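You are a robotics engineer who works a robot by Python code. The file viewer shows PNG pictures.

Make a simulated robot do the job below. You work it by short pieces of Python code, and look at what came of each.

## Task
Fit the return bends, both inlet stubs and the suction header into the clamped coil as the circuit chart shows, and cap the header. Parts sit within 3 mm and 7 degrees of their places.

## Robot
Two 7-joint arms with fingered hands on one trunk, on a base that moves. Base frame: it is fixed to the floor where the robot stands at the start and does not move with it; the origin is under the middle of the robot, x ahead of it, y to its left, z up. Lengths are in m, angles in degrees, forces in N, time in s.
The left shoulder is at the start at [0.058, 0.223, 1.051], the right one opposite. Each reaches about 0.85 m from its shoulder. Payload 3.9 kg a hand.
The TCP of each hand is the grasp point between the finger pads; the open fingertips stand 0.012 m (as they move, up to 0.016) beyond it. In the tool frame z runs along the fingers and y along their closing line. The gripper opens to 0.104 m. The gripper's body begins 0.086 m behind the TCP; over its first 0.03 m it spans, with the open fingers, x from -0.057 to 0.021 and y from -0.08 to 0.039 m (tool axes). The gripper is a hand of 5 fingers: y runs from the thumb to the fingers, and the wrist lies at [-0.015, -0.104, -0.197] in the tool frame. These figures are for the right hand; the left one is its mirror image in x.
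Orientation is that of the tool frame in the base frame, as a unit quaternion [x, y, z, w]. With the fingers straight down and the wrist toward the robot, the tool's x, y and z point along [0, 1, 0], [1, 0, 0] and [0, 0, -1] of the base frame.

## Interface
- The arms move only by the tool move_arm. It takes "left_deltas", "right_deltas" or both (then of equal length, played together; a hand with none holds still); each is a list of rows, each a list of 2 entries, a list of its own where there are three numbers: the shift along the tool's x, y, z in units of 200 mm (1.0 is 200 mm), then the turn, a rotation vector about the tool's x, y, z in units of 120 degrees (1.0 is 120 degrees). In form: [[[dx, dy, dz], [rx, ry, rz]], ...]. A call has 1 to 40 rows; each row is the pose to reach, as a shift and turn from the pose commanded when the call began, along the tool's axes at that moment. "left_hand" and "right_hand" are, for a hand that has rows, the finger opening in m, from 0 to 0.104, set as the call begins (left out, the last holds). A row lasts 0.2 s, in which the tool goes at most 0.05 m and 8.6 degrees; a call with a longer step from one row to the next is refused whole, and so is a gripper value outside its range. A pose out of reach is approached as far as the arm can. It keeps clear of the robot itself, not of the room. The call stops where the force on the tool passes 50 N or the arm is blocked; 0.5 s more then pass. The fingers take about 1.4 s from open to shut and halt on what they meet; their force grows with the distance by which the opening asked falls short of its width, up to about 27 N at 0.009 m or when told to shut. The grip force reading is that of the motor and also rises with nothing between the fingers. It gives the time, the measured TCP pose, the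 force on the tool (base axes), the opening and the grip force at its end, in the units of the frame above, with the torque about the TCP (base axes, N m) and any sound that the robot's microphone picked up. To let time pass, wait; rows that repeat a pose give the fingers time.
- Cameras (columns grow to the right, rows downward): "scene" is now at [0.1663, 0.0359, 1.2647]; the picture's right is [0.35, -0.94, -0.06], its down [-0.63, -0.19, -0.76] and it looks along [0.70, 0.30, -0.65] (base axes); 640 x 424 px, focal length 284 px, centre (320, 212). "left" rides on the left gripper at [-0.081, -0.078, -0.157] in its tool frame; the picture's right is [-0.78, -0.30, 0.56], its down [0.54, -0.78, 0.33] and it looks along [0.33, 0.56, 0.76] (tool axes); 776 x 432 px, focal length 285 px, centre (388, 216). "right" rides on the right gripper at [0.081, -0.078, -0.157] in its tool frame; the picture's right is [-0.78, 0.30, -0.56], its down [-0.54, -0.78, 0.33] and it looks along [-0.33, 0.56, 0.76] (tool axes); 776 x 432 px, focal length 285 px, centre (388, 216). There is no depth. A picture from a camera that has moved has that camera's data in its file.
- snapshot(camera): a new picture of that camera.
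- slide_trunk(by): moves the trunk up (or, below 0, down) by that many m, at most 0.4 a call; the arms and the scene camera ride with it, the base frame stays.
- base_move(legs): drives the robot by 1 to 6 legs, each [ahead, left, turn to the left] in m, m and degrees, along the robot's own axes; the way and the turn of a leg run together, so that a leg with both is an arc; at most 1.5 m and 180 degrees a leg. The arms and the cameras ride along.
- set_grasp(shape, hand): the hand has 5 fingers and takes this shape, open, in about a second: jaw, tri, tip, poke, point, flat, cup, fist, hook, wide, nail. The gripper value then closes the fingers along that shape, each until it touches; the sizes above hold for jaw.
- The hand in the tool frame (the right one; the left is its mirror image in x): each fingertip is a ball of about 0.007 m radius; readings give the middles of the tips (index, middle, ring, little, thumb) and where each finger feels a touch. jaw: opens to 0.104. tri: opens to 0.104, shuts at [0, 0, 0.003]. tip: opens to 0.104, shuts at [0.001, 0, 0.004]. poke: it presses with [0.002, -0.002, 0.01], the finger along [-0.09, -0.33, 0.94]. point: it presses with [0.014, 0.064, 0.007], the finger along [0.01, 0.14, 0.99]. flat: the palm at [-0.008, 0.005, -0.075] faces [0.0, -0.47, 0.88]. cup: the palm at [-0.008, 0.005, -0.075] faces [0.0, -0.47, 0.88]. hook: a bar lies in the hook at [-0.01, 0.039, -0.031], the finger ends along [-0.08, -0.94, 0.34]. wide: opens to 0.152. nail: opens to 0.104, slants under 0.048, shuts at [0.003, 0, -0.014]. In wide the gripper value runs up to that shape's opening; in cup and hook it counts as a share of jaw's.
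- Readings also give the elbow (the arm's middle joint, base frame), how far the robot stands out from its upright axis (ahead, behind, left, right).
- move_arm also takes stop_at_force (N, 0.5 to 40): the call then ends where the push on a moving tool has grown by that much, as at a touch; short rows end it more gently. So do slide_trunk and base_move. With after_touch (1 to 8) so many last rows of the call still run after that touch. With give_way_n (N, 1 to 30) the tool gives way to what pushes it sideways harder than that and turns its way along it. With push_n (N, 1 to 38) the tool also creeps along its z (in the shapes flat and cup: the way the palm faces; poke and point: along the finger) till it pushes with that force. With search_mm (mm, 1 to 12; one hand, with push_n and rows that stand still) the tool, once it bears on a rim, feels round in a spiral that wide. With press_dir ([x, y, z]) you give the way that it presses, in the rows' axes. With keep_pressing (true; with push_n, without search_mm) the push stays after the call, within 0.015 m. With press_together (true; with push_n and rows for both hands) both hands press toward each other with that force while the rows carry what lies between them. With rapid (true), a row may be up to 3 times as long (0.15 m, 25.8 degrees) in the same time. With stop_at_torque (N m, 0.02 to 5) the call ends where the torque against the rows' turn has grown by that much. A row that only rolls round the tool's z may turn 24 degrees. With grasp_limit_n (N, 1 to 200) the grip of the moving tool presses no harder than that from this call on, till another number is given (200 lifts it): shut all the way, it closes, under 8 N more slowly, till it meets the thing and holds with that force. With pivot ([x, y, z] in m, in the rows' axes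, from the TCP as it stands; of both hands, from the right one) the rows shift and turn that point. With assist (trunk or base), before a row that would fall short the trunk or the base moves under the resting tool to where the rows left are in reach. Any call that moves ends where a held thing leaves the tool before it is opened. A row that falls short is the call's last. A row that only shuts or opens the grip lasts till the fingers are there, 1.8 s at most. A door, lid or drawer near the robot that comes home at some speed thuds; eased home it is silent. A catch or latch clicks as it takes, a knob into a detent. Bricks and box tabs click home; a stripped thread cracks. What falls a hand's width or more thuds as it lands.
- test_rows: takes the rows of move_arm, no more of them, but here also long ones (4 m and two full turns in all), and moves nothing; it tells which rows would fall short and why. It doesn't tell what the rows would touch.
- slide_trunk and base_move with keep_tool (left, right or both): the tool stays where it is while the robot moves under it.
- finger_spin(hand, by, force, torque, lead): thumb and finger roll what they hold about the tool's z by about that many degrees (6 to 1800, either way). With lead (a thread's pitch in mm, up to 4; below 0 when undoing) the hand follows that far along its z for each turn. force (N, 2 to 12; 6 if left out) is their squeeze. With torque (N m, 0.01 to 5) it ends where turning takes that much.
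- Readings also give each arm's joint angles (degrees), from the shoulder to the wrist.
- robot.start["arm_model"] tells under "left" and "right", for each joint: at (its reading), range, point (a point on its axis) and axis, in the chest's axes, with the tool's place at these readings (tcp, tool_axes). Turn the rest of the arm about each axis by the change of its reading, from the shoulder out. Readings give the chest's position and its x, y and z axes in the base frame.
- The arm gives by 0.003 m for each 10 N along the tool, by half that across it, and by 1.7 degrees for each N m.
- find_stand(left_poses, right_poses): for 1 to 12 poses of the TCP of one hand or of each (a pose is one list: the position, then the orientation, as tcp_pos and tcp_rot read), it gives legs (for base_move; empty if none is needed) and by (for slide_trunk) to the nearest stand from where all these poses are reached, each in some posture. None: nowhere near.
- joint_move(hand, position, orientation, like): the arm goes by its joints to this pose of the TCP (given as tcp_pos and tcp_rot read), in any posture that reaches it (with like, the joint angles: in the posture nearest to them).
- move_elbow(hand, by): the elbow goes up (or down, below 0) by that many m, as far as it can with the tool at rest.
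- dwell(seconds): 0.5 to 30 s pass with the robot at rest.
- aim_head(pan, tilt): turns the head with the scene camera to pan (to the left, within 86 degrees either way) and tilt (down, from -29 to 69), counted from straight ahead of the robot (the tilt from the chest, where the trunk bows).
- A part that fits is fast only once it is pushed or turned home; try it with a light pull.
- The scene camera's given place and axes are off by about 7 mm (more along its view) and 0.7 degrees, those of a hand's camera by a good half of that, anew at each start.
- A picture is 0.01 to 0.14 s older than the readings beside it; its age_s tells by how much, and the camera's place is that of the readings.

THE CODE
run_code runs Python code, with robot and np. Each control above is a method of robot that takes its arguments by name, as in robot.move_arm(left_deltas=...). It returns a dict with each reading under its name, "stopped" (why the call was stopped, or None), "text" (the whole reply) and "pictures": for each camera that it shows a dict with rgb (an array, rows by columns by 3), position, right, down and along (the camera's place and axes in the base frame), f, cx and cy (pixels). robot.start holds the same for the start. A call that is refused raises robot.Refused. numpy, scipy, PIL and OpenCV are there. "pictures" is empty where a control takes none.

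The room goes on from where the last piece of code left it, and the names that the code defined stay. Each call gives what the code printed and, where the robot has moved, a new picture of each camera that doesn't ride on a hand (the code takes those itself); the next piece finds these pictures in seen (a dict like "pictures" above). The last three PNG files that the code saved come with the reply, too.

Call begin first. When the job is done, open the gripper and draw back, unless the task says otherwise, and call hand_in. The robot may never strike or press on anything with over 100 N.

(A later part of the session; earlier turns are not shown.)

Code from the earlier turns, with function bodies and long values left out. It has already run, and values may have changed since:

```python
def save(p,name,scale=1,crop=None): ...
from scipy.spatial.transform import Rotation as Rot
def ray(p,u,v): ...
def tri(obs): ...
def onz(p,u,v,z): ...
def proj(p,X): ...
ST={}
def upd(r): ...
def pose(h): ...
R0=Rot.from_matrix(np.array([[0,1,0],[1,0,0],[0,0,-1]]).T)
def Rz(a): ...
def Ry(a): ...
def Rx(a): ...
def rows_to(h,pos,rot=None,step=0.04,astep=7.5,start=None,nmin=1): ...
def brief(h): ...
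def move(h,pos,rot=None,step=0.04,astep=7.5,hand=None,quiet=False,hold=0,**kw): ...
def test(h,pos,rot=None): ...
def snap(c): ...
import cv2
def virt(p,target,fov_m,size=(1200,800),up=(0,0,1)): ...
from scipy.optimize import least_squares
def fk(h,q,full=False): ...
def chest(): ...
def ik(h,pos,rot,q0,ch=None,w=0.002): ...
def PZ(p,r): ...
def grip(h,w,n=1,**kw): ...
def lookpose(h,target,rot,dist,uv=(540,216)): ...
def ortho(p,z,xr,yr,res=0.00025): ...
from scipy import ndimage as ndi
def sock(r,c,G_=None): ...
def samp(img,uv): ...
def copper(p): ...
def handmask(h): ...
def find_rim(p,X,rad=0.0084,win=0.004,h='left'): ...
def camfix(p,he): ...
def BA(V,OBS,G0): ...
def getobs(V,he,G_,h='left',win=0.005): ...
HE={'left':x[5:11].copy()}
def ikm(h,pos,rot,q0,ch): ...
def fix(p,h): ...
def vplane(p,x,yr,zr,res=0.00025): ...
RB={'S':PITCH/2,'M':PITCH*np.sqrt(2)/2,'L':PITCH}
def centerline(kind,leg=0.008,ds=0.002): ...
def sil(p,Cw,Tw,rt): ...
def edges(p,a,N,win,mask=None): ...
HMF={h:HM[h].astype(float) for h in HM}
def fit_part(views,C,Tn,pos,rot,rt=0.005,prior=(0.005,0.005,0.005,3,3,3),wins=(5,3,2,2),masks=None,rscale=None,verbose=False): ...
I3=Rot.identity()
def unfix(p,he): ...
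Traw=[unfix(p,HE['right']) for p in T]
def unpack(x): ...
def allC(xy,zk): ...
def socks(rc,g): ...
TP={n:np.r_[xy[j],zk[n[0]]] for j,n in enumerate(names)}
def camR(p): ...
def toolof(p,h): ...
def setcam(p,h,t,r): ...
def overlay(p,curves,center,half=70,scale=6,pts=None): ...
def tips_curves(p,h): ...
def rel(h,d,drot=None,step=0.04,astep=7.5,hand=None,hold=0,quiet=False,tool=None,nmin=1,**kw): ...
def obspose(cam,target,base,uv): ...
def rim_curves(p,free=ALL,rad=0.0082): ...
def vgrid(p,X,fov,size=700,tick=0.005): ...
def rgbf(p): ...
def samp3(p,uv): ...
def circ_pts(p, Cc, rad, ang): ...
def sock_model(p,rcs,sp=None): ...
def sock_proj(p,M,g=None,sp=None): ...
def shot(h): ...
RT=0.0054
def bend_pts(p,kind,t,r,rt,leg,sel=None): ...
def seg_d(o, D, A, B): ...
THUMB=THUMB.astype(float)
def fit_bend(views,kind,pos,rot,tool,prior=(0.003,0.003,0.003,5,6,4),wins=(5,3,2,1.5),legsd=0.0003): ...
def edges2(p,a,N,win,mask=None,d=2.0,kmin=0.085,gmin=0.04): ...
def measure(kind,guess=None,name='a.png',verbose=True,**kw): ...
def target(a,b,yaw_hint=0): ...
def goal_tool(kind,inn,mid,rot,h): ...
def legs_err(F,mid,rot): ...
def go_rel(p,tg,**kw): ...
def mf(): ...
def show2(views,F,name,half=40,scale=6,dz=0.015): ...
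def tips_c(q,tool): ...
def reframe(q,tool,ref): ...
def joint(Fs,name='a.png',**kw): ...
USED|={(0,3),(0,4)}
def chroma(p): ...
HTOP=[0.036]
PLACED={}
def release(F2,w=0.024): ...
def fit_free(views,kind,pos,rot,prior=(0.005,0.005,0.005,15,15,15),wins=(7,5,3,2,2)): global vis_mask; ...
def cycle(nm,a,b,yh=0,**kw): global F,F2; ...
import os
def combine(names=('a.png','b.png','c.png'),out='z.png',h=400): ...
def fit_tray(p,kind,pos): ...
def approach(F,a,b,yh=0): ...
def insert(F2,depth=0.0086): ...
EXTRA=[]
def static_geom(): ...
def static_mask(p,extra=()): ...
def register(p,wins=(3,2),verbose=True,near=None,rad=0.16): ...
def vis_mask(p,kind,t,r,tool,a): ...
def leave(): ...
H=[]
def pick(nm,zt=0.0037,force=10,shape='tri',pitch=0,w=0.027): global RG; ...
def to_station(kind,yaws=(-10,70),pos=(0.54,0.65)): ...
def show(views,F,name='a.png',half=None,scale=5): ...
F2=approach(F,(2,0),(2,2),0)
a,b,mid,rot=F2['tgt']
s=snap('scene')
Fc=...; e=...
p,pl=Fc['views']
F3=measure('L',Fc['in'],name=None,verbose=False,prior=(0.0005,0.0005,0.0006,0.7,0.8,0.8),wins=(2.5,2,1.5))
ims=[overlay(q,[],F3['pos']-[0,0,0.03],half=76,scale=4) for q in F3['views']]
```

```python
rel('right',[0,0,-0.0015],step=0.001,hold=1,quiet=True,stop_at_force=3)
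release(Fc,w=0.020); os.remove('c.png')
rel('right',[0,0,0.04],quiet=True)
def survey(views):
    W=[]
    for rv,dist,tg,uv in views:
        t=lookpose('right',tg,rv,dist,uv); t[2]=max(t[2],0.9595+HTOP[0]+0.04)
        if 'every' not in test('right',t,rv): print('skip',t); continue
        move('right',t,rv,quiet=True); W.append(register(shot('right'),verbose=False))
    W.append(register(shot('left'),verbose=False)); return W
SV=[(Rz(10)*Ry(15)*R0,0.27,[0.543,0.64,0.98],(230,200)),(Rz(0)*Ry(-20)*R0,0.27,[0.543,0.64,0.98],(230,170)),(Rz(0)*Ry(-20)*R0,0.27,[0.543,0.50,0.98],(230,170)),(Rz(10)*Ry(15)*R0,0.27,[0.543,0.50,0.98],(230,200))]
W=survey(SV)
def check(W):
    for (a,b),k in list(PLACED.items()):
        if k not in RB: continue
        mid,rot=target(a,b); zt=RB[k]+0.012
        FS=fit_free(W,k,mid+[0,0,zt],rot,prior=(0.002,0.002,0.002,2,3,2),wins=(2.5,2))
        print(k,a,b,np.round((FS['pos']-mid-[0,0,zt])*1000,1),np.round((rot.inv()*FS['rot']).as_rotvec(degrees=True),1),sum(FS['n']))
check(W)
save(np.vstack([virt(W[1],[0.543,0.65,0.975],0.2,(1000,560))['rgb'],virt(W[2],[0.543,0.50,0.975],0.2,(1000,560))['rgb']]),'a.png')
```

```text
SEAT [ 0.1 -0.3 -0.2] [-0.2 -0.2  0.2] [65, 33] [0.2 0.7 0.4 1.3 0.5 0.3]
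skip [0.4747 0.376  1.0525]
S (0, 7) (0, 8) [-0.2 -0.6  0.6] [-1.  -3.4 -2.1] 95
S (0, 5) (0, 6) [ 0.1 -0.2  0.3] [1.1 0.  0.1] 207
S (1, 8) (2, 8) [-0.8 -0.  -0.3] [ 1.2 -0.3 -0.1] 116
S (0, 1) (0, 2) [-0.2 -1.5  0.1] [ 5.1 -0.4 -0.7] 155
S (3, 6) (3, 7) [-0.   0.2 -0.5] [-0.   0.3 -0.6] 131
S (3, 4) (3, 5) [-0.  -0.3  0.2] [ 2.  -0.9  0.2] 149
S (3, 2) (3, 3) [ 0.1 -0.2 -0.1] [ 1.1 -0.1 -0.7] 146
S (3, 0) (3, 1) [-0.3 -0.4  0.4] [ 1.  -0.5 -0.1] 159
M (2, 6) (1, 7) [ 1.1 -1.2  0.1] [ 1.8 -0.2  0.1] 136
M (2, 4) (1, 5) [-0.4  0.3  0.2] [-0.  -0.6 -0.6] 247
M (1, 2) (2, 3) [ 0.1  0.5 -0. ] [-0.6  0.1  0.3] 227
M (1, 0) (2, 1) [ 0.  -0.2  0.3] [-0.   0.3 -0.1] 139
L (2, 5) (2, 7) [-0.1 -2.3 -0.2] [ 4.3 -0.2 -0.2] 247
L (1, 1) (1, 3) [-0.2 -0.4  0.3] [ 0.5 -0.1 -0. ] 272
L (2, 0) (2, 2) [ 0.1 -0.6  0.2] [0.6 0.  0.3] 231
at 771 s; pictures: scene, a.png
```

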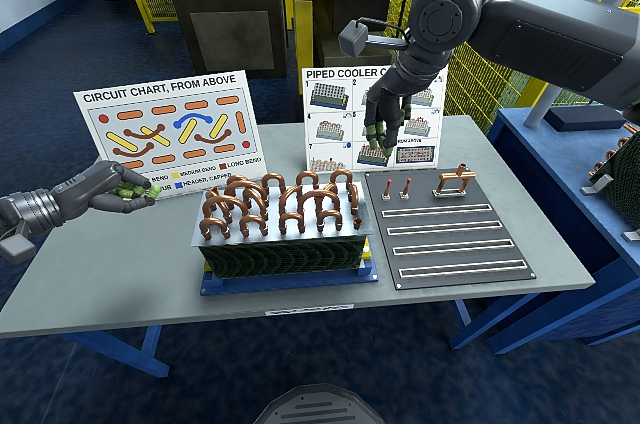

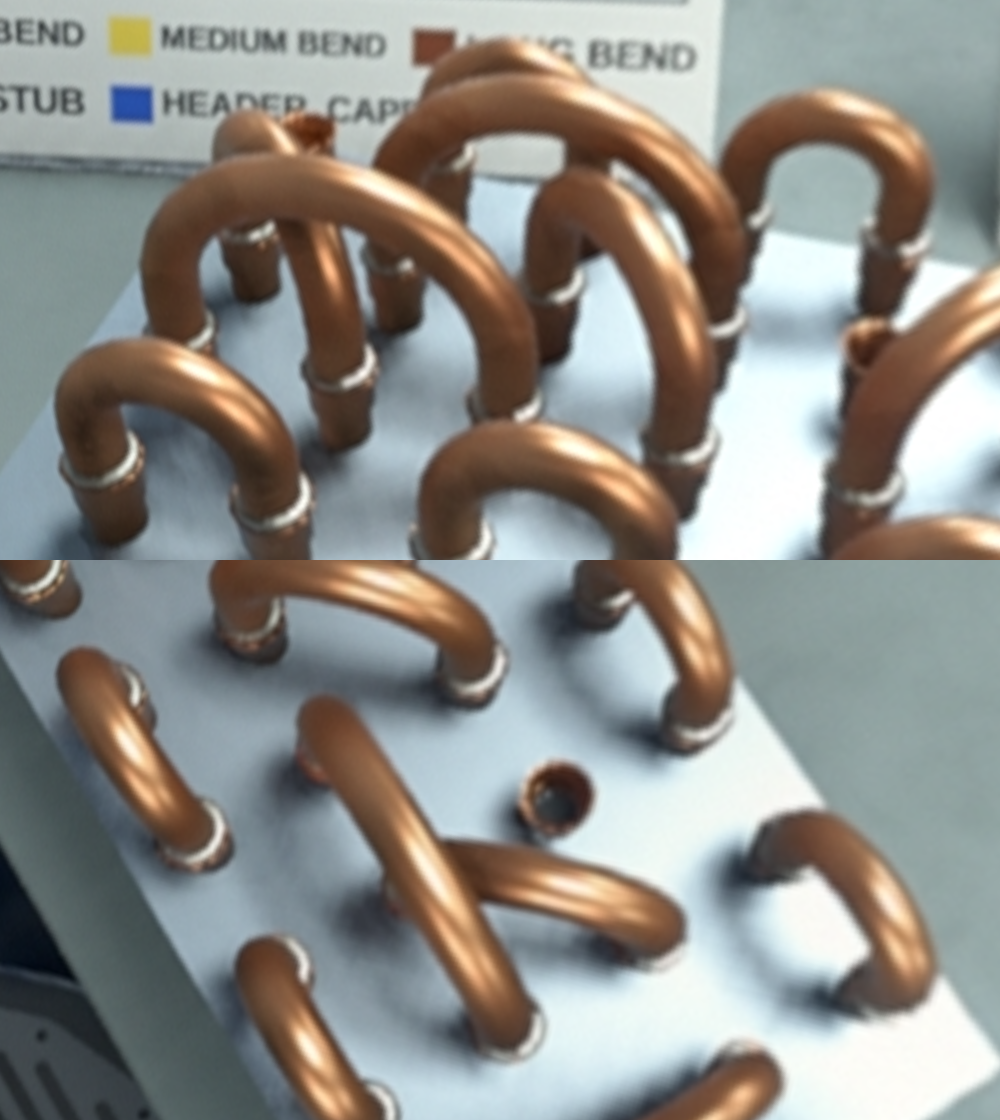

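```python
PLACED[((0,3),(0,4))]='S'
TV=[camfix(camfix(q,HE['right']),e_) for q,e_ in zip(Traw,[np.zeros(6)]*len(Traw))]+H
for q in TV: q['h']='right'
def stub_model():
    s=np.r_[np.arange(0.002,0.014,0.001),np.arange(0.044,0.056,0.001)]; rr=np.where(s<0.02,0.004,0.0054)
    return np.c_[0*s,0*s,-s],np.tile([0,0,1.],(len(s),1)),rr
Cs_,Ts_,rs_=stub_model()
for nm,y0 in [('T0',0.295),('T1',0.2405)]:
    Fq=fit_part(TV,Cs_,Ts_,np.array([0.712,y0,0.838]),I3,rt=rs_,prior=(0.003,0.003,0.0001,1,1,0.1),masks=[HMF['right']]*len(TV))
    print(nm,Fq['pos'],Fq['rot'].as_rotvec(degrees=True),Fq['n'],Fq['dr'],Fq['rms']); TP[nm]=Fq['pos']+Fq['rot'].apply([0,0,-0.008])
def hdr_model():
    y=np.r_[np.arange(-0.042,-0.011,0.002),np.arange(0.012,0.043,0.002)]; C=[np.c_[0*y,y,0*y]]; T_=[np.tile([0,1.,0],(len(y),1))]; r=[0*y+0.008]
    s=np.arange(0.014,0.050,0.002)
    for sg in(-1,1): C.append(np.c_[0*s,0*s+sg*0.035,-s]); T_.append(np.tile([0,0,1.],(len(s),1))); r.append(0*s+0.0054)
    s=np.arange(0.016,0.034,0.002); C.append(np.c_[0*s,0*s,s]); T_.append(np.tile([0,0,1.],(len(s),1))); r.append(0*s+0.007)
    return np.concatenate(C),np.concatenate(T_),np.concatenate(r)
Ch,Th,rh=hdr_model()
Fh=fit_part(TV,Ch,Th,np.array([0.712,0.104,0.842]),I3,rt=rh,prior=(0.003,0.003,0.003,1,2,1),masks=[HMF['right']]*len(TV))
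print(Fh['pos'],Fh['rot'].as_rotvec(degrees=True),Fh['n'],Fh['dr'],Fh['rms'])
x_=Fh['pos'][0]
im=np.hstack([vplane(H[0],x_,(0.04,0.17),(0.755,0.895)),vplane(TV[5],x_,(0.04,0.17),(0.755,0.895)),vplane(TV[5],TP['T0'][0],(0.22,0.32),(0.755,0.895))])
for k in range(20,560,40): cv2.line(im,(0,k),(im.shape[1],k),(0,200,255),1); cv2.putText(im,'%.2f'%(0.895-k*0.00025),(2,k-2),0,0.4,(255,255,0))
save(im,'a.png')
```

```text
T0 [0.7075 0.2919 0.838 ] [ 1.1111 -1.9597  0.    ] [50, 50, 18, 50, 1, 18, 4, 0, 50, 0] -0.00033654628419769566 0.8820659330190602
T1 [0.7112 0.239  0.8377] [-0.2607  1.9111  0.    ] [48, 50, 20, 50, 23, 41, 50, 0, 50, 0] -0.0003058175750258767 0.8292890402368095
[0.7124 0.1047 0.8421] [-0.1102 -0.0281 -0.2384] [110, 69, 55, 124, 108, 104, 107, 104, 43, 57] -0.00023958106021581708 0.8268415123501824
at 771 s; pictures: a.png
```

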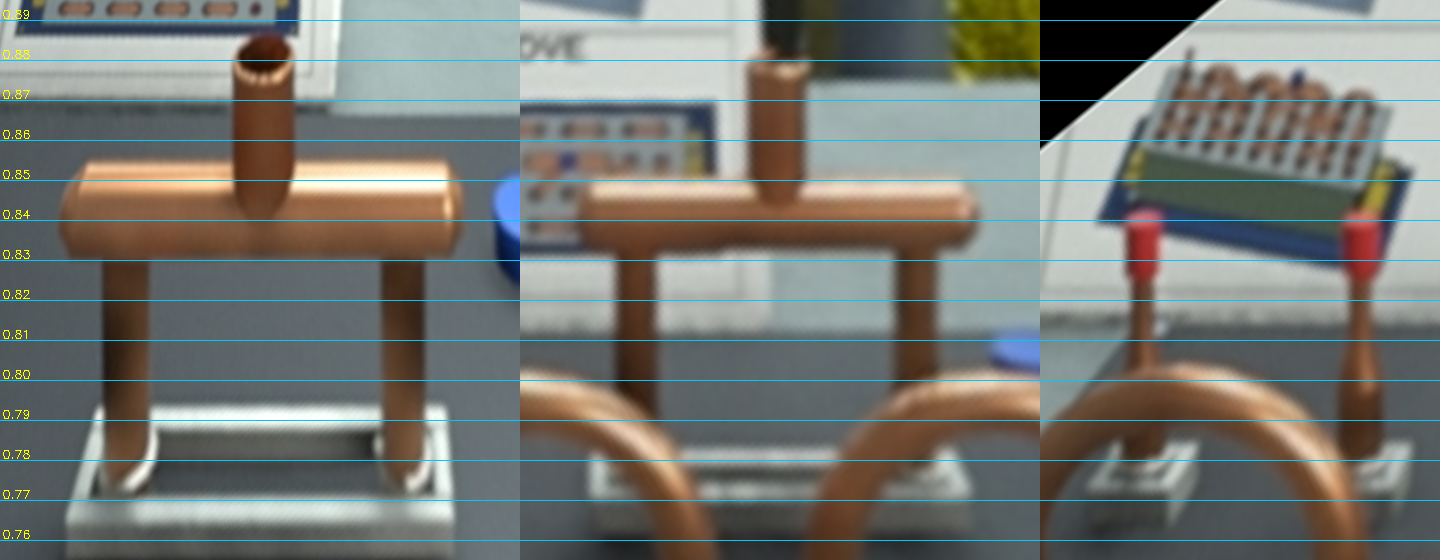

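```python
def blob(p,X,color='red',rad=0.018):
    a=p['rgb'].astype(float); uv=proj(p,X); z=(X-p['position'])@p['along']; H_,W_=a.shape[:2]
    if z<0.03 or not(8<uv[0]<W_-8 and 8<uv[1]<H_-8): return None
    w=(a[...,0]-1.0*np.maximum(a[...,1],a[...,2])-0.9*np.abs(a[...,1]-a[...,2])) if color=='red' else a[...,2]-np.maximum(a[...,0],a[...,1])
    vv,uu=np.mgrid[:H_,:W_]+0.5; near=np.hypot(uu-uv[0],vv-uv[1])<rad*p['f']/z
    w=w*near
    if w.max()<35: return None
    w=np.clip(w/(0.6*w.max()),0,1); w=np.where(w>0.45,w,0)
    return (w*uu).sum()/w.sum(),(w*vv).sum()/w.sum(),w.sum()
for nm,X in [('T0',[0.713,0.295,0.831]),('T1',[0.713,0.2405,0.831])]:
    o=[(q,*b[:2]) for q in TV for b in [blob(q,np.array(X))] if b and samp(HMF['right'],np.array([b[:2]]))[0]<0.5]
    x_,res=tri(o); print(nm,x_,res*1000); TP[nm]=x_
move('right',[0.56,0.28,1.09],R0,quiet=True)
P0=TP['T1']; RG=R0
move('right',P0+[0,0,0.09],R0,hand=0.022,quiet=True); move('right',P0+[0,0,0.03],R0,step=0.015,quiet=True)
p=shot('right'); b=blob(p,P0); X=onz(p,b[0],b[1],P0[2]); print((X-P0)*1000)
save(overlay(p,[(np.array([b[:2]]),(0,255,255))]+tips_curves(p,'right'),P0,half=50,scale=5),'a.png')
```

```text
T0 [0.7119 0.2944 0.8323] [1.8324 1.1239 1.0668 0.7788 1.1422 1.0274 0.7155]
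T1 [0.7125 0.2395 0.8322] [1.6101 1.3353 0.6637 0.8385 1.0326 0.516  1.655  0.9971 1.0471]
[-1.6998 -0.2468  0.    ]
at 777 s; pictures: scene, a.png
```

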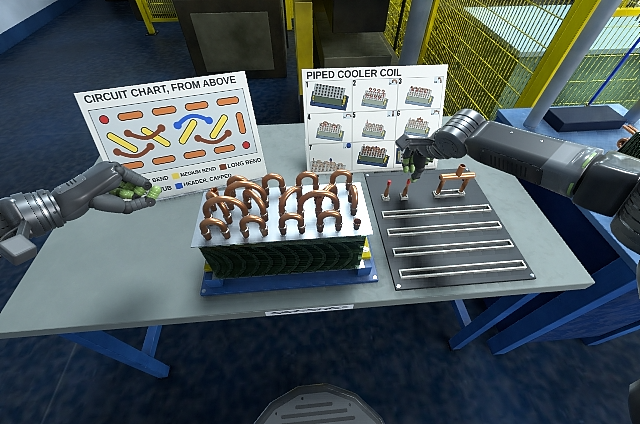

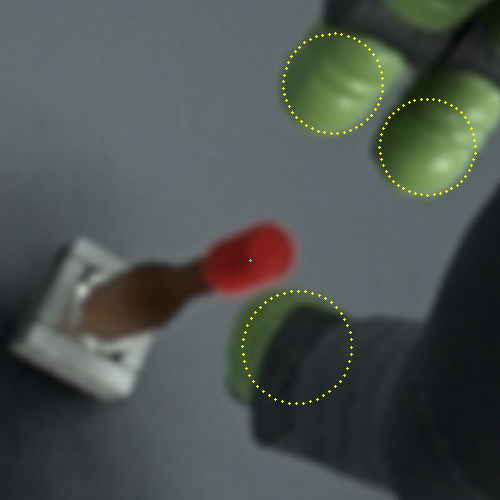

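```python
def goto_exact(goal,R,tol=(0.0012,0.0010,0.0009),n=4,step=0.002,reg=False):
    for k in range(n):
        p=shot('right')
        if reg: register(p,verbose=False)
        e=p['tool'][0]-goal
        if k and np.all(np.abs(e)<tol): break
        fac=1.0 if np.linalg.norm(e)>0.004 else 0.55
        r=rel('right',-e*fac,Rot.from_rotvec((R*p['tool'][1].inv()).as_rotvec()*fac),step=step,quiet=True,hold=1,stop_at_force=3); assert not r['stopped']
    print(' at',np.round(e*1000,1)); return p
P1=P0+(X-P0)*0.7; goal=P1+[-0.0015,0.0002,0.0037]
go_rel(p,(goal+[0,0,0.012],R0),step=0.006,quiet=True)
p=goto_exact(goal,R0)
grip('right',0.0,grasp_limit_n=5)
ims=[]
for k in range(4):
    print(ST['time_s'],ST['right_gripper_width'],[ST['right_fingertips'][i] for i in(0,1,4)],ST.get('right_touch'),mf())
    p=shot('right'); ims.append(overlay(p,[],p['tool'][0]-[0,0,0.02],half=45,scale=4))
    if k==1: rel('right',[0,0,0.003],step=0.001,quiet=True)
    upd(robot.dwell(seconds=4))
save(np.hstack(ims),'a.png')
```

```text
at [-0.6 -0.   0.1]
781.2 0.0002 [[0.0091, 0.0052, 0.0039], [-0.0079, 0.007, 0.0033], [-0.0003, -0.0088, 0.0026]] [[0.0045, 0.0032, 0.0043], [-0.0043, 0.0044, 0.0038], None, None, [0.0006, -0.0029, 0.0016]] [-0.02, -0.06, -0.14]
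785.2 0.0006 [[0.0095, 0.0044, 0.0038], [-0.0082, 0.0058, 0.0041], [-0.0003, -0.0088, 0.0026]] [[0.0045, 0.0023, 0.0038], [-0.0039, 0.0045, 0.0037], None, None, [0.0, -0.0033, 0.002]] [0.05, -0.04, 0.0]
790.1 0.0006 [[0.0095, 0.0044, 0.0038], [-0.0082, 0.0058, 0.0041], [0.0004, -0.0088, 0.0033]] [[0.0041, 0.0028, 0.0032], [-0.0039, 0.005, 0.0036], None, None, [0.0005, -0.0022, 0.0021]] [0.12, -0.03, -0.02]
794.1 0.0 [[0.0078, 0.0042, 0.0042], [-0.0082, 0.0058, 0.0041], [0.0001, -0.01, 0.0029]] [[0.0046, 0.0016, 0.0057], [-0.0038, 0.0038, 0.0036], None, None, [-0.0011, -0.0036, 0.0032]] [0.16, 0.03, -0.07]
at 798 s; pictures: scene, a.png
```

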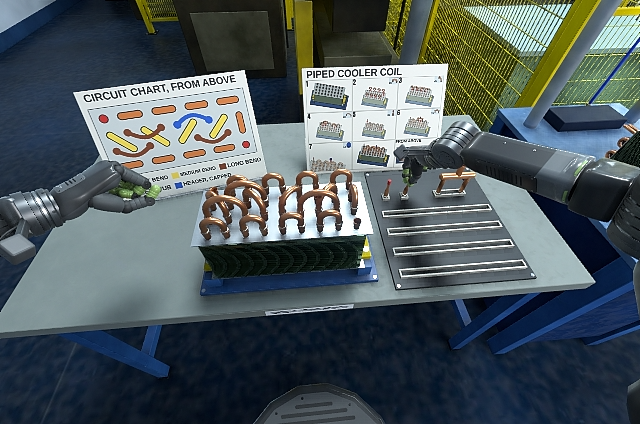

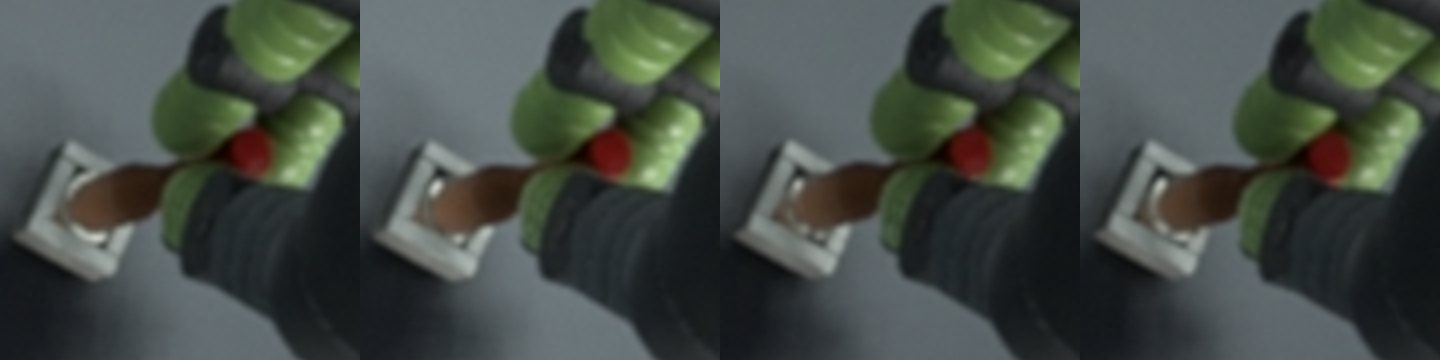

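```python
ims=[]
for k in range(4):
    for dz in (0.002,-0.002,0.002,-0.002): rel('right',[0,0,dz],step=0.002,quiet=True)
    upd(robot.dwell(seconds=2))
    print(ST['time_s'],ST['right_gripper_width'],ST['right_grip_force'],[ST['right_fingertips'][i] for i in(0,1,4)],ST.get('right_touch'),mf())
    p=shot('right'); ims.append(overlay(p,[],p['tool'][0]-[0,0,0.02],half=45,scale=4))
save(np.hstack(ims),'a.png')
```

```text
802.8 0.0006 4.5 [[0.0085, 0.0042, 0.0044], [-0.0085, 0.0062, 0.0035], [-0.0006, -0.0091, 0.0031]] [[0.0041, 0.0031, 0.0041], [-0.004, 0.0035, 0.0047], None, None, [0.0003, -0.0029, 0.0042]] [-0.34, -0.07, -0.17]
807.5 0.0006 4.1 [[0.0085, 0.0042, 0.0044], [-0.0085, 0.0062, 0.0035], [-0.0006, -0.0091, 0.0031]] [[0.004, 0.0026, 0.0047], [-0.0043, 0.004, 0.0043], None, None, [-0.0002, -0.0036, 0.0027]] [0.13, -0.11, -0.13]
811.8 0.0006 3.8 [[0.0085, 0.0042, 0.0044], [-0.0085, 0.0062, 0.0035], [-0.0006, -0.0091, 0.0031]] [[0.0038, 0.0037, 0.0039], [-0.004, 0.0039, 0.0045], None, None, [-0.0003, -0.0022, 0.003]] [-0.03, -0.01, -0.06]
816.6 0.0006 4.1 [[0.0085, 0.0042, 0.0044], [-0.0085, 0.0062, 0.0035], [-0.0006, -0.0091, 0.0031]] [[0.0041, 0.0032, 0.0038], [-0.004, 0.0037, 0.0045], None, None, [0.0006, -0.003, 0.003]] [0.07, -0.14, -0.15]
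at 817 s; pictures: scene, a.png
```

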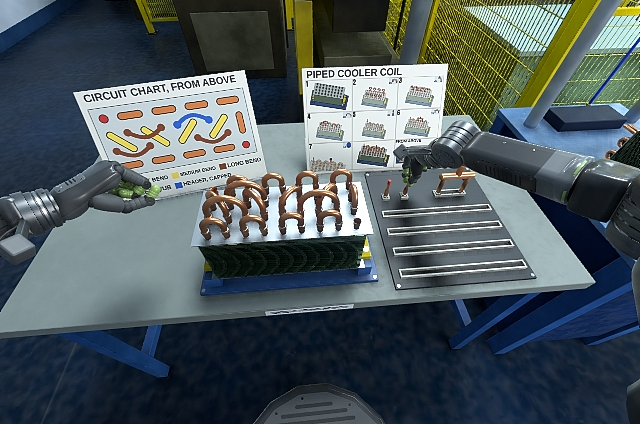

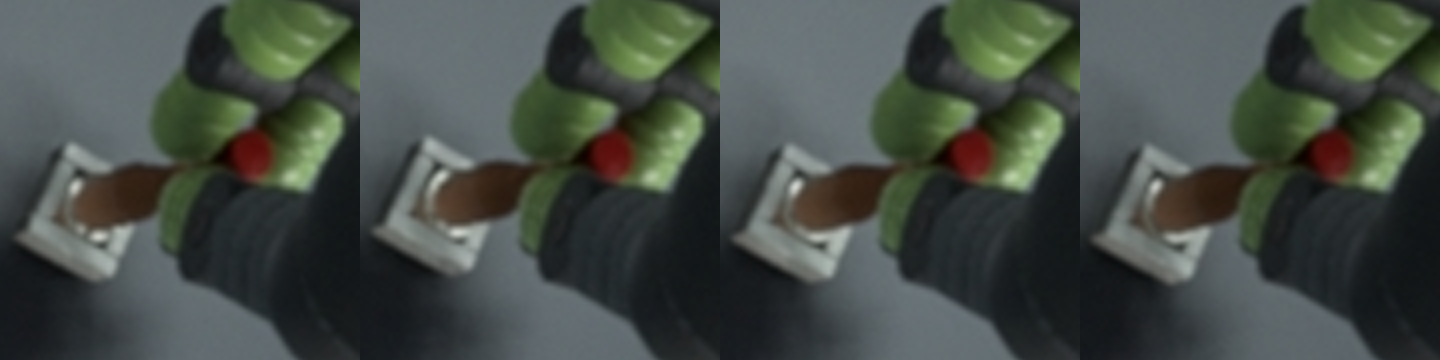

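```python
rel('right',[0,0,0.02],step=0.004,quiet=True); print(ST.get('right_touch'))
r=move('right',[0.62,0.25,1.11],R0,step=0.02,quiet=True); assert not r['stopped']
r=move('right',[0.54,0.65,1.105],Rz(10)*R0,step=0.025,quiet=True,hold=1); assert not r['stopped']
p=register(shot('right')); pl=register(shot('left')); t,r=p['tool']; print(ST.get('right_touch'))
save(np.hstack([overlay(p,[],t-[0,0,0.03],half=50,scale=7),vgrid(pl,t-[0,0,0.035],0.09)]),'a.png')
```

```text
[[0.0036, 0.0028, 0.0033], [-0.0034, 0.0041, 0.0033], None, None, [0.0004, -0.0025, 0.0034]]
 reg right 48 339 [ 0.1 -0.3 -0.3] [-0.01 -0.01  0.01] bias [-0.09  0.19] rms 0.31
 reg left 160 276 [0.1 0.5 0.3] [ 0.21 -0.02 -0.08] bias [0.37 0.4 ] rms 0.51
[[0.0039, 0.002, 0.0034], [-0.0039, 0.0039, 0.0046], None, None, [-0.0014, -0.0038, 0.0025]]
at 826 s; pictures: scene, a.png
```

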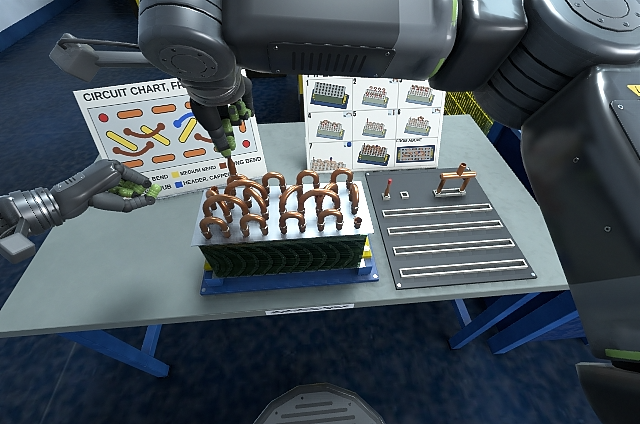

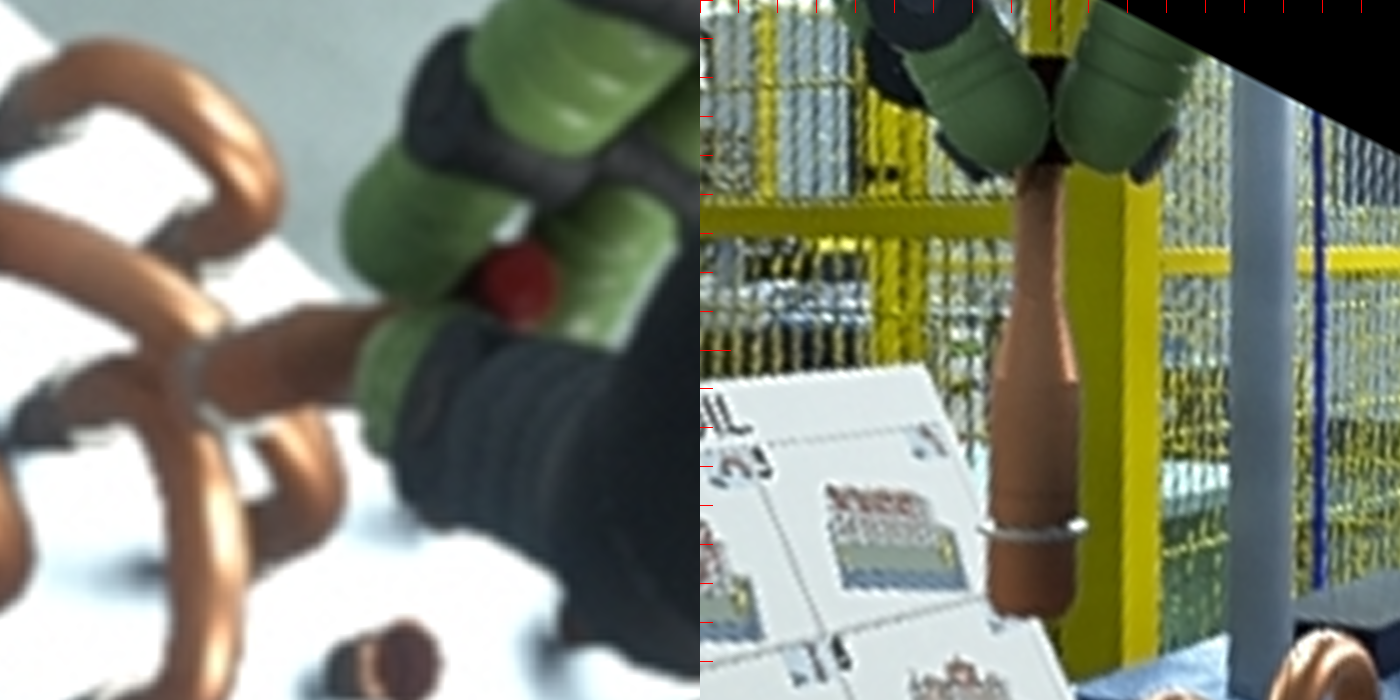

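```python
s_=np.r_[np.arange(0.002,0.0085,0.001),np.arange(0.013,0.054,0.001)]
MOD={'T':dict(C=np.c_[0*s_,0*s_,s_],T=np.tile([0,0,1.],(len(s_),1)),r=np.interp(s_,[0,0.030,0.0395,0.06],[0.0054,0.0054,0.003,0.003]),ends=[[0,0,0]],L=0.065)}
def gen_pts(p,m,t,r,dr=0):
    a,N,nn=sil(p,t+r.apply(m['C']),r.apply(m['T']),m['r']+dr); A=[a];NN=[N];Cl=[m['C'],m['C']]
    cam=r.inv().apply(p['position']-t)
    pp=dict(position=cam,right=r.inv().apply(p['right']),down=r.inv().apply(p['down']),along=r.inv().apply(p['along']),f=p['f'],cx=p['cx'],cy=p['cy'])
    for c in np.array(m['ends'],float):
        v=cam-c; az=np.arctan2(v[1],v[0])+(0 if v[2]>0 else np.pi)
        a2,N2,_=circ_pts(pp,c,np.full(7,0.005+dr),az+np.linspace(-0.6,0.6,7))
        dn=proj(pp,c-[0,0,0.001])-proj(pp,c); A.append(a2);NN.append(N2*np.sign(N2@dn)[:,None]); Cl.append(np.tile(c,(7,1)))
    return np.concatenate(A),np.concatenate(NN),np.r_[nn,np.ones(7*len(m['ends']))],np.concatenate(Cl)
def gen_vis(p,m,t,r,tool,a,Cl):
    ok=np.ones(len(a),bool); Cw=t+r.apply(Cl); n=len(m['C'])
    if tool is not None:
        dist=np.linalg.norm(Cw-p['position'],axis=1); D=np.array([ray(p,*uv)[1] for uv in a])*dist[:,None]; tt,rr=tool; ft=np.array(ST['right_fingertips'])
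        fl=[(ft[4],[0,-0.012,-0.035],0.011),(ft[0],[0,0.012,-0.012],0.009)]+([(ft[1],[0,0.012,-0.012],0.009)] if ST['right_shape']=='tri' else [])
        for f,dv,rad in fl: ok&=seg_d(p['position'],D,tt+rr.apply(f),tt+rr.apply(f+np.array(dv)))>rad
        if p['h']=='right': ok&=samp(THUMB,a)<0.5
        if 'sm' in p: ok&=samp(ndi.maximum_filter(p['sm'],3),a)<0.3
    uvC=proj(p,Cw[:n]); rp=m['r']*p['f']/((Cw[:n]-p['position'])@p['along']); Tl=np.r_[m['T'],m['T'],np.tile([0,0,1.],(len(a)-2*n,1))]
    dd=Cl[:,None]-m['C'][None]; other=np.linalg.norm(np.cross(dd,Tl[:,None]),axis=-1)>0.004
    ok&=~((np.linalg.norm(a[:,None]-uvC[None],axis=-1)<rp[None]+1.5)&other).any(1)
    if p['h']=='right': ok&=Cl[:,2]>0.019
    return ok
def fit_gen(views,kind,pos,rot,tool,prior=(0.002,0.002,0.002,4,4,4),wins=(5,3,2,1.5),pivot=None):
    m=MOD[kind]; x=np.zeros(6+len(views)); pri=np.r_[prior[:3],np.radians(prior[3:]),[0.0004]*len(views)]; pv=np.array([0,0,m['L']]) if pivot is None else pivot
    def P_(x):
        r=Rot.from_rotvec(x[3:6])*rot; return pos+rot.apply(pv)+x[:3]-r.apply(pv),r
    for win in wins:
        t,r=P_(x); E=[]
        for i,p in enumerate(views):
            a,N,nn,Cl=gen_pts(p,m,t,r,x[6+i]); e,ok=edges2(p,a,N,win); E.append((e,ok&gen_vis(p,m,t,r,tool,a,Cl)&(nn>0.25)))
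        def f(x):
            t,r=P_(x); res=[]
            for i,(p,(e,ok)) in enumerate(zip(views,E)):
                a,N,_,_=gen_pts(p,m,t,r,x[6+i]); res.append((((e-a)*N).sum(1))[ok]/0.5)
            return np.r_[np.concatenate(res),x/pri]
        s=least_squares(f,x,loss='soft_l1',x_scale=pri); x=s.x
    t,r=P_(x); sd=np.sqrt(np.diag(np.linalg.inv(s.jac.T@s.jac)))
    F=dict(kind=kind,pos=t,rot=r,n=[int(ok.sum()) for e,ok in E],rms=0.5*np.sqrt(np.mean(s.fun[:-len(x)]**2)),sd=np.r_[sd[:3]*1000,np.degrees(sd[3:6])],E=E,vs=views,dr=x[6:])
    if tool is not None:
        tt,rr=tool; F['in']=(rr.inv().apply(t-tt),rr.inv()*r)
        print(' in tool',np.round(F['in'][0]*1000,1),np.round((R0*F['in'][1]).as_rotvec(degrees=True),1),'n',F['n'],'rms',round(F['rms'],2),'sd',np.round(F['sd'],1),np.round(F['dr']*1000,1))
    return F
def gshow(F,name,half=60,scale=4,rims=()):
    m=MOD[F['kind']]; c=F['pos']+F['rot'].apply([0,0,m['L']*0.45])
    save(np.hstack([overlay(q,[(gen_pts(q,m,F['pos'],F['rot'])[0],(0,255,255)),(e[ok],(255,0,0))]+rim_curves(q,rims,0.0076),c,half=half,scale=scale) for q,(e,ok) in zip(F['vs'],F['E'])]),name)
def gmeasure(kind,inn,**kw):
    p=register(shot('right'),verbose=False); pl=register(shot('left'),verbose=False); t,r=p['tool']
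    F=fit_gen([p,pl],kind,t+r.apply(inn[0]),r*inn[1],p['tool'],**kw); F['views']=[p,pl]; return F
def gjoint(Fs,**kw):
    ref=Fs[-1]['views'][0]['tool']; vs=[reframe(q,f['views'][0]['tool'],ref) for f in Fs for q in f['views']]
    F=fit_gen(vs,Fs[-1]['kind'],Fs[-1]['pos'],Fs[-1]['rot'],ref,wins=(3,2,1.5),**kw); F['views']=Fs[-1]['views']; return F
innT=(np.array([0,0.001,0.069]),R0.inv()); prT=(0.0012,0.0012,0.002,4,4,0.1)
Fa=gmeasure('T',innT,prior=prT)
move('right',[0.54,0.65,1.105],Rz(80)*R0,astep=5,quiet=True,hold=1)
Fb=gmeasure('T',Fa['in'],prior=prT); FJ=gjoint([Fa,Fb],prior=prT); gshow(FJ,'a.png',half=55,scale=3)
```

```text
in tool [-1.2  3.6 69. ] [-2.4 -2.8  0. ] n [22, 102] rms 0.45 sd [0.7 1.1 0.3 1.4 1.  0.1] [0.2 0.5]
 in tool [ 0.1  2.2 69.3] [-0.3 -0.1  0. ] n [21, 100] rms 0.37 sd [0.4 0.5 0.2 0.7 0.5 0.1] [0.  0.5]
 in tool [ 0.7  2.7 69.1] [ 0.9 -1.3  0. ] n [22, 102, 22, 100] rms 0.45 sd [0.1 0.1 0.1 0.1 0.2 0.1] [0.1 0.5 0.1 0.5]
at 829 s; pictures: scene, a.png
```

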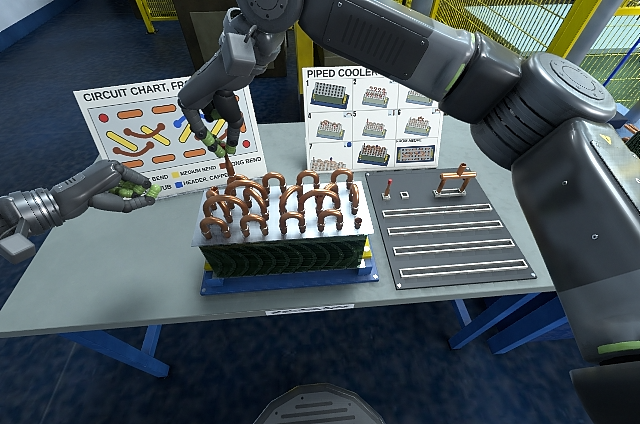

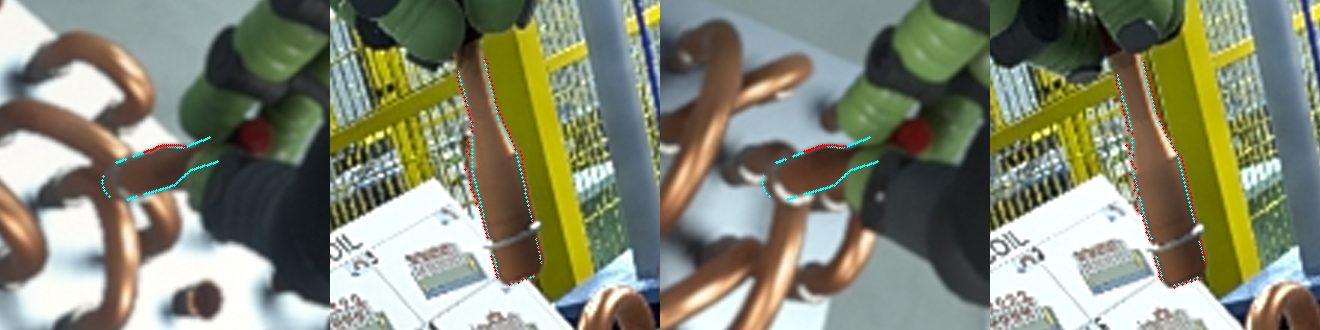

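```python
def ggoal(inn,mid,rot,h):
    r=rot*inn[1].inv(); return mid+[0,0,h]-r.apply(inn[0]),r
def gerr(F,mid,rot):
    e=[np.round((F['pos']+F['rot'].apply(c)-mid-rot.apply(c))*1000,1) for c in MOD[F['kind']]['ends']]
    print('  ends',[list(x) for x in np.array(e).tolist()],np.round((F['rot']*rot.inv()).as_rotvec(degrees=True),1)); return np.array(e)
def gapproach(F,mid,rot,rims,pr=(0.0004,0.0004,0.0005,0.5,0.5,0.5),hs=(0.016,0.004)):
    kind=F['kind']; inn=F['in']
    tg=ggoal(inn,mid,rot,HTOP[0]+0.016); s=test('right',*tg).split('\n')[0]; assert 'every' in s,s
    r=go_rel(F['views'][0],tg,step=0.025,astep=5,quiet=True); assert not r['stopped']
    p=register(shot('right'),verbose=False)
    r=go_rel(p,ggoal(inn,mid,rot,HTOP[0]),step=0.008,quiet=True,hold=1); assert not r['stopped']
    p=register(shot('right'),verbose=False)
    r=go_rel(p,ggoal(inn,mid,rot,hs[0]),step=0.005,quiet=True,hold=1,stop_at_force=3); assert not r['stopped']
    F1=gmeasure(kind,inn,prior=pr,wins=(3,2,1.5)); gerr(F1,mid,rot)
    r=go_rel(F1['views'][0],ggoal(F1['in'],mid,rot,hs[1]),step=0.003,hold=1,quiet=True,stop_at_force=3); assert not r['stopped']
    for k in range(3):
        F2=gmeasure(kind,F1['in'],prior=tuple(np.array(pr)*0.7),wins=(2.5,2,1.5)); e=gerr(F2,mid,rot); m=e.mean(0)
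        if np.abs(e[:,:2]).max()<0.9 or k==2: break
        rel('right',[-0.0006*m[0],-0.0006*m[1],0],quiet=True,hold=1)
    F2['tgt']=(None,None,mid,rot); F2['err']=e; gshow(F2,'a.png',half=50,scale=5,rims=rims)
    return F2
F2=gapproach(FJ,sock(3,8),Rz(0),[(3,8)])
s=snap('scene'); save(overlay(s,[],sock(3,8)+[0,0,0.02],half=31,scale=8),'b.png'); combine(('a.png','b.png'),h=480)
```

```text
in tool [ 0.6 -0.3 69.3] [0.6 2.  0.1] n [26, 101] rms 0.36 sd [0.2 0.4 0.2 0.5 0.2 0.5] [0.2 0.7]
  ends [[-3.6, -0.5, 16.5]] [-0.3  3.3 -0.3]
 in tool [ 0.6 -0.3 69.2] [0.7 2.  0. ] n [24, 82] rms 0.36 sd [0.1 0.3 0.3 0.3 0.2 0.3] [-0.   0.5]
  ends [[0.5, 0.2, 4.0]] [ 0.1 -0.2  0.3]
at 838 s; pictures: scene, z.png
```

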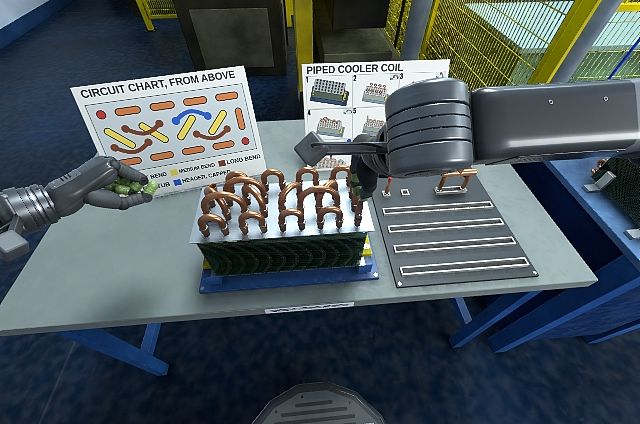

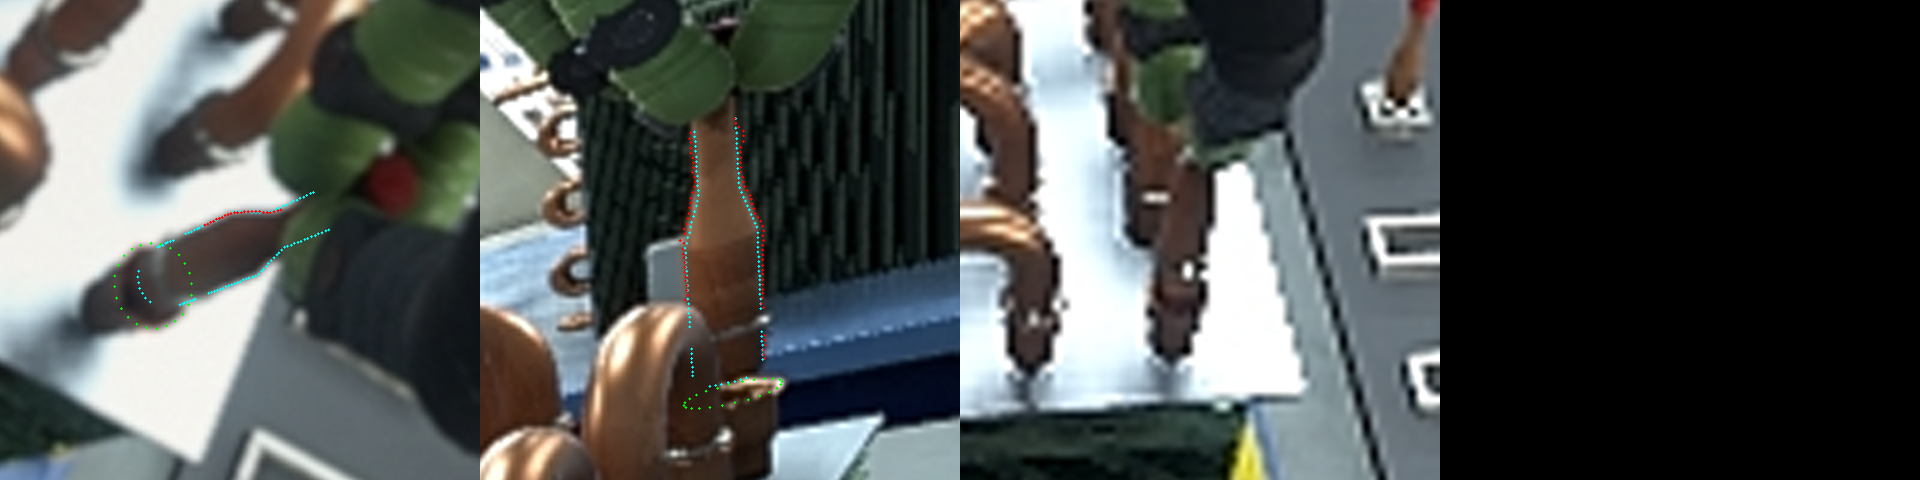

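```python
mid,rot=F2['tgt'][2:]
e=F2['err'].mean(0)/1000
r=rel('right',[-0.6*e[0],-0.6*e[1],-(e[2]+0.004)],step=0.0012,hold=2,stop_at_force=2.5,quiet=True); print(mf())
F3=gmeasure('T',F2['in'],prior=(0.0005,0.0005,0.001,1,1,0.3),wins=(3,2,1.5)); e=gerr(F3,mid,rot)[0]; gshow(F3,'a.png',half=50,scale=4,rims=[(3,8)])
if not r['stopped'] and np.abs(e[:2]).max()<1.5 and e[2]<-2.5:
    r=rel('right',[0,0,-0.0085-e[2]/1000],step=0.001,hold=2,stop_at_force=2.5,quiet=True); print(mf())
    F3=gmeasure('T',F3['in'],prior=(0.0005,0.0005,0.001,1,1,0.3),wins=(3,2,1.5)); e=gerr(F3,mid,rot)[0]; gshow(F3,'b.png',half=50,scale=4,rims=[(3,8)])
combine(('a.png','b.png'),h=400)
```

```text
[-0.13, -0.09, -0.08]
 in tool [ 0.5  0.1 69.5] [0.5 2.  0.1] n [24, 70] rms 0.43 sd [0.3 0.4 1.  0.7 0.3 0.3] [0.  0.5]
  ends [[-0.2, -0.6, -4.5]] [-0.1 -0.2  0.3]
[-0.23, -0.09, -0.43]
 in tool [ 0.7 -0.2 69.4] [0.9 1.8 0. ] n [24, 63] rms 0.33 sd [0.3 0.5 1.  0.7 0.3 0.3] [-0.1  0.5]
  ends [[0.5, 0.1, -8.9]] [ 0.2 -0.3  0.3]
at 842 s; pictures: scene, z.png
```

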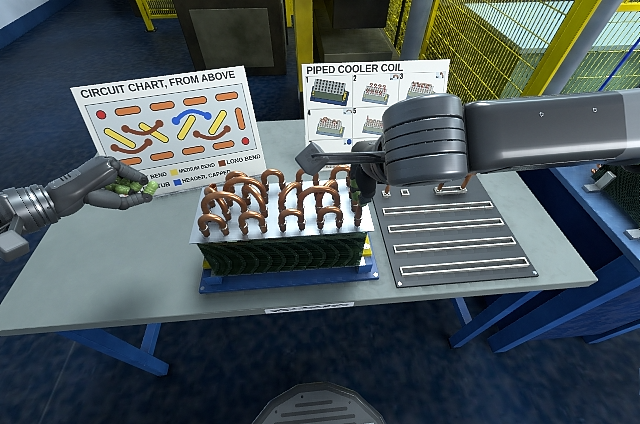

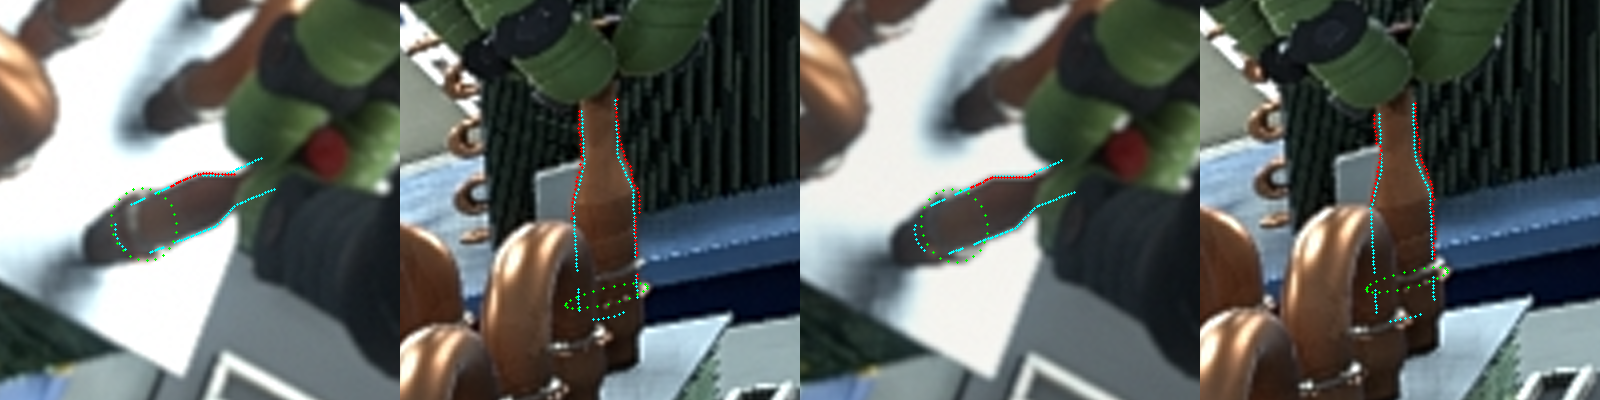

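```python
grip('right',0.010,n=2); grip('right',0.022,n=2); USED.add((3,8))
rel('right',[0,0,0.03],step=0.005,quiet=True)
def stub_check(rc,name='a.png',more=()):
    p=register(shot('right'),verbose=False); pl=register(shot('left'),verbose=False); mid=sock(*rc)
    m=MOD['T']; sel=m['C'][:,2]>0.013; MOD['T2']=dict(C=m['C'][sel],T=m['T'][sel],r=m['r'][sel],ends=[],L=0.065)
    F=fit_gen([p,pl]+list(more),'T2',mid-[0,0,0.009],Rz(0),None,prior=(0.0006,0.0006,0.002,4,4,0.1),pivot=np.array([0,0,0.005]))
    print('STUB',np.round((F['pos']-mid)*1000,1),np.round(F['rot'].as_rotvec(degrees=True),1),F['n'],np.round(F['sd'],1)); gshow(F,name,half=55,scale=4); return F
rel('right',[0.0,-0.04,0.0],quiet=True)
Fs1=stub_check((3,8))
```

```text
STUB [-0.2  0.2 -8.8] [ 0.7  0.1 -0. ] [47, 63] [0.3 0.3 1.9 0.5 0.4 0.1]
at 847 s; pictures: scene, a.png
```

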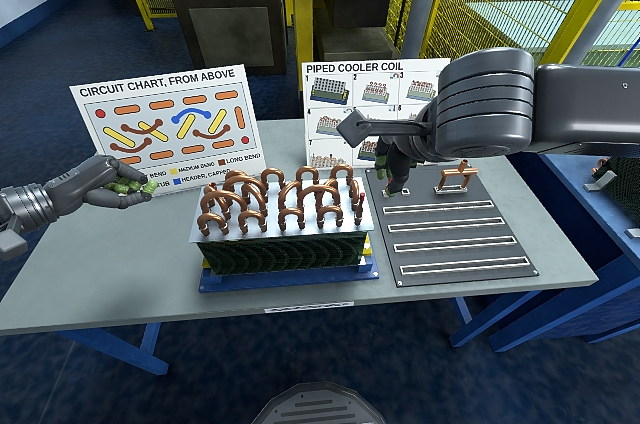

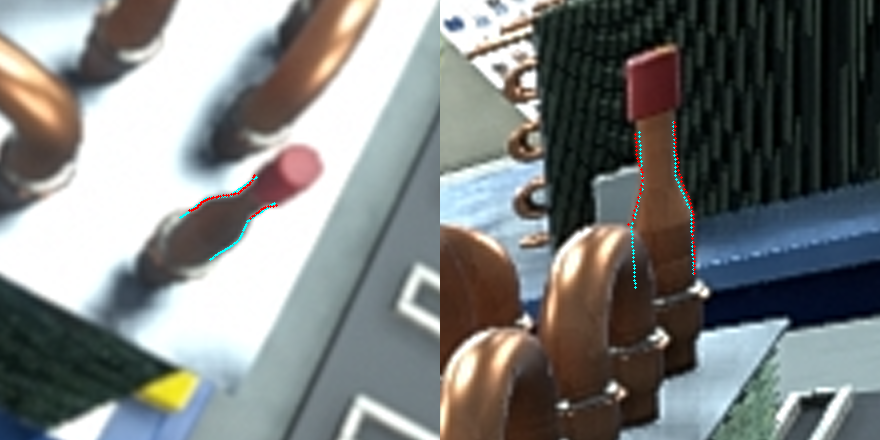

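```python
HTOP[0]=0.064
EXTRA.append((sock(3,8)+np.c_[np.zeros(16),np.zeros(16),np.linspace(0,0.058,16)],0.0052))
RG=Rz(30)*R0; P0=TP['T0']
move('right',[0.52,0.36,1.09],R0,quiet=True); move('right',[0.62,0.26,1.08],RG,quiet=True)
move('right',P0+[0,0,0.09],RG,hand=0.022,quiet=True); move('right',P0+[0,0,0.03],RG,step=0.015,quiet=True)
p=shot('right'); b=blob(p,P0); X=onz(p,b[0],b[1],P0[2]); print((X-P0)*1000); assert np.linalg.norm(X-P0)<0.004
P1=P0+(X-P0)*0.7; goal=P1-RG.apply([-0.0002,0.0015,0.0037])
go_rel(p,(goal+[0,0,0.012],RG),step=0.006,quiet=True)
p=goto_exact(goal,RG)
grip('right',0.0,grasp_limit_n=5); rel('right',[0,0,0.003],step=0.001,quiet=True); upd(robot.dwell(seconds=3))
print(ST['right_gripper_width'],[ST['right_fingertips'][i] for i in(0,1,4)],ST.get('right_touch'),mf())
p=shot('right'); save(overlay(p,[],p['tool'][0]-[0,0,0.02],half=45,scale=4),'a.png')
```

```text
[-0.2347  0.0813  0.    ]
 at [-0.2  0.5  0.5]
0.0012 [[0.0087, 0.0053, 0.0039], [-0.0088, 0.008, 0.0047], [0.0008, -0.008, 0.0026]] [[0.0042, 0.0038, 0.0037], [-0.003, 0.005, 0.0044], None, None, [0.0004, -0.0023, 0.0038]] [0.17, -0.01, -0.16]
at 861 s; pictures: scene, a.png
```

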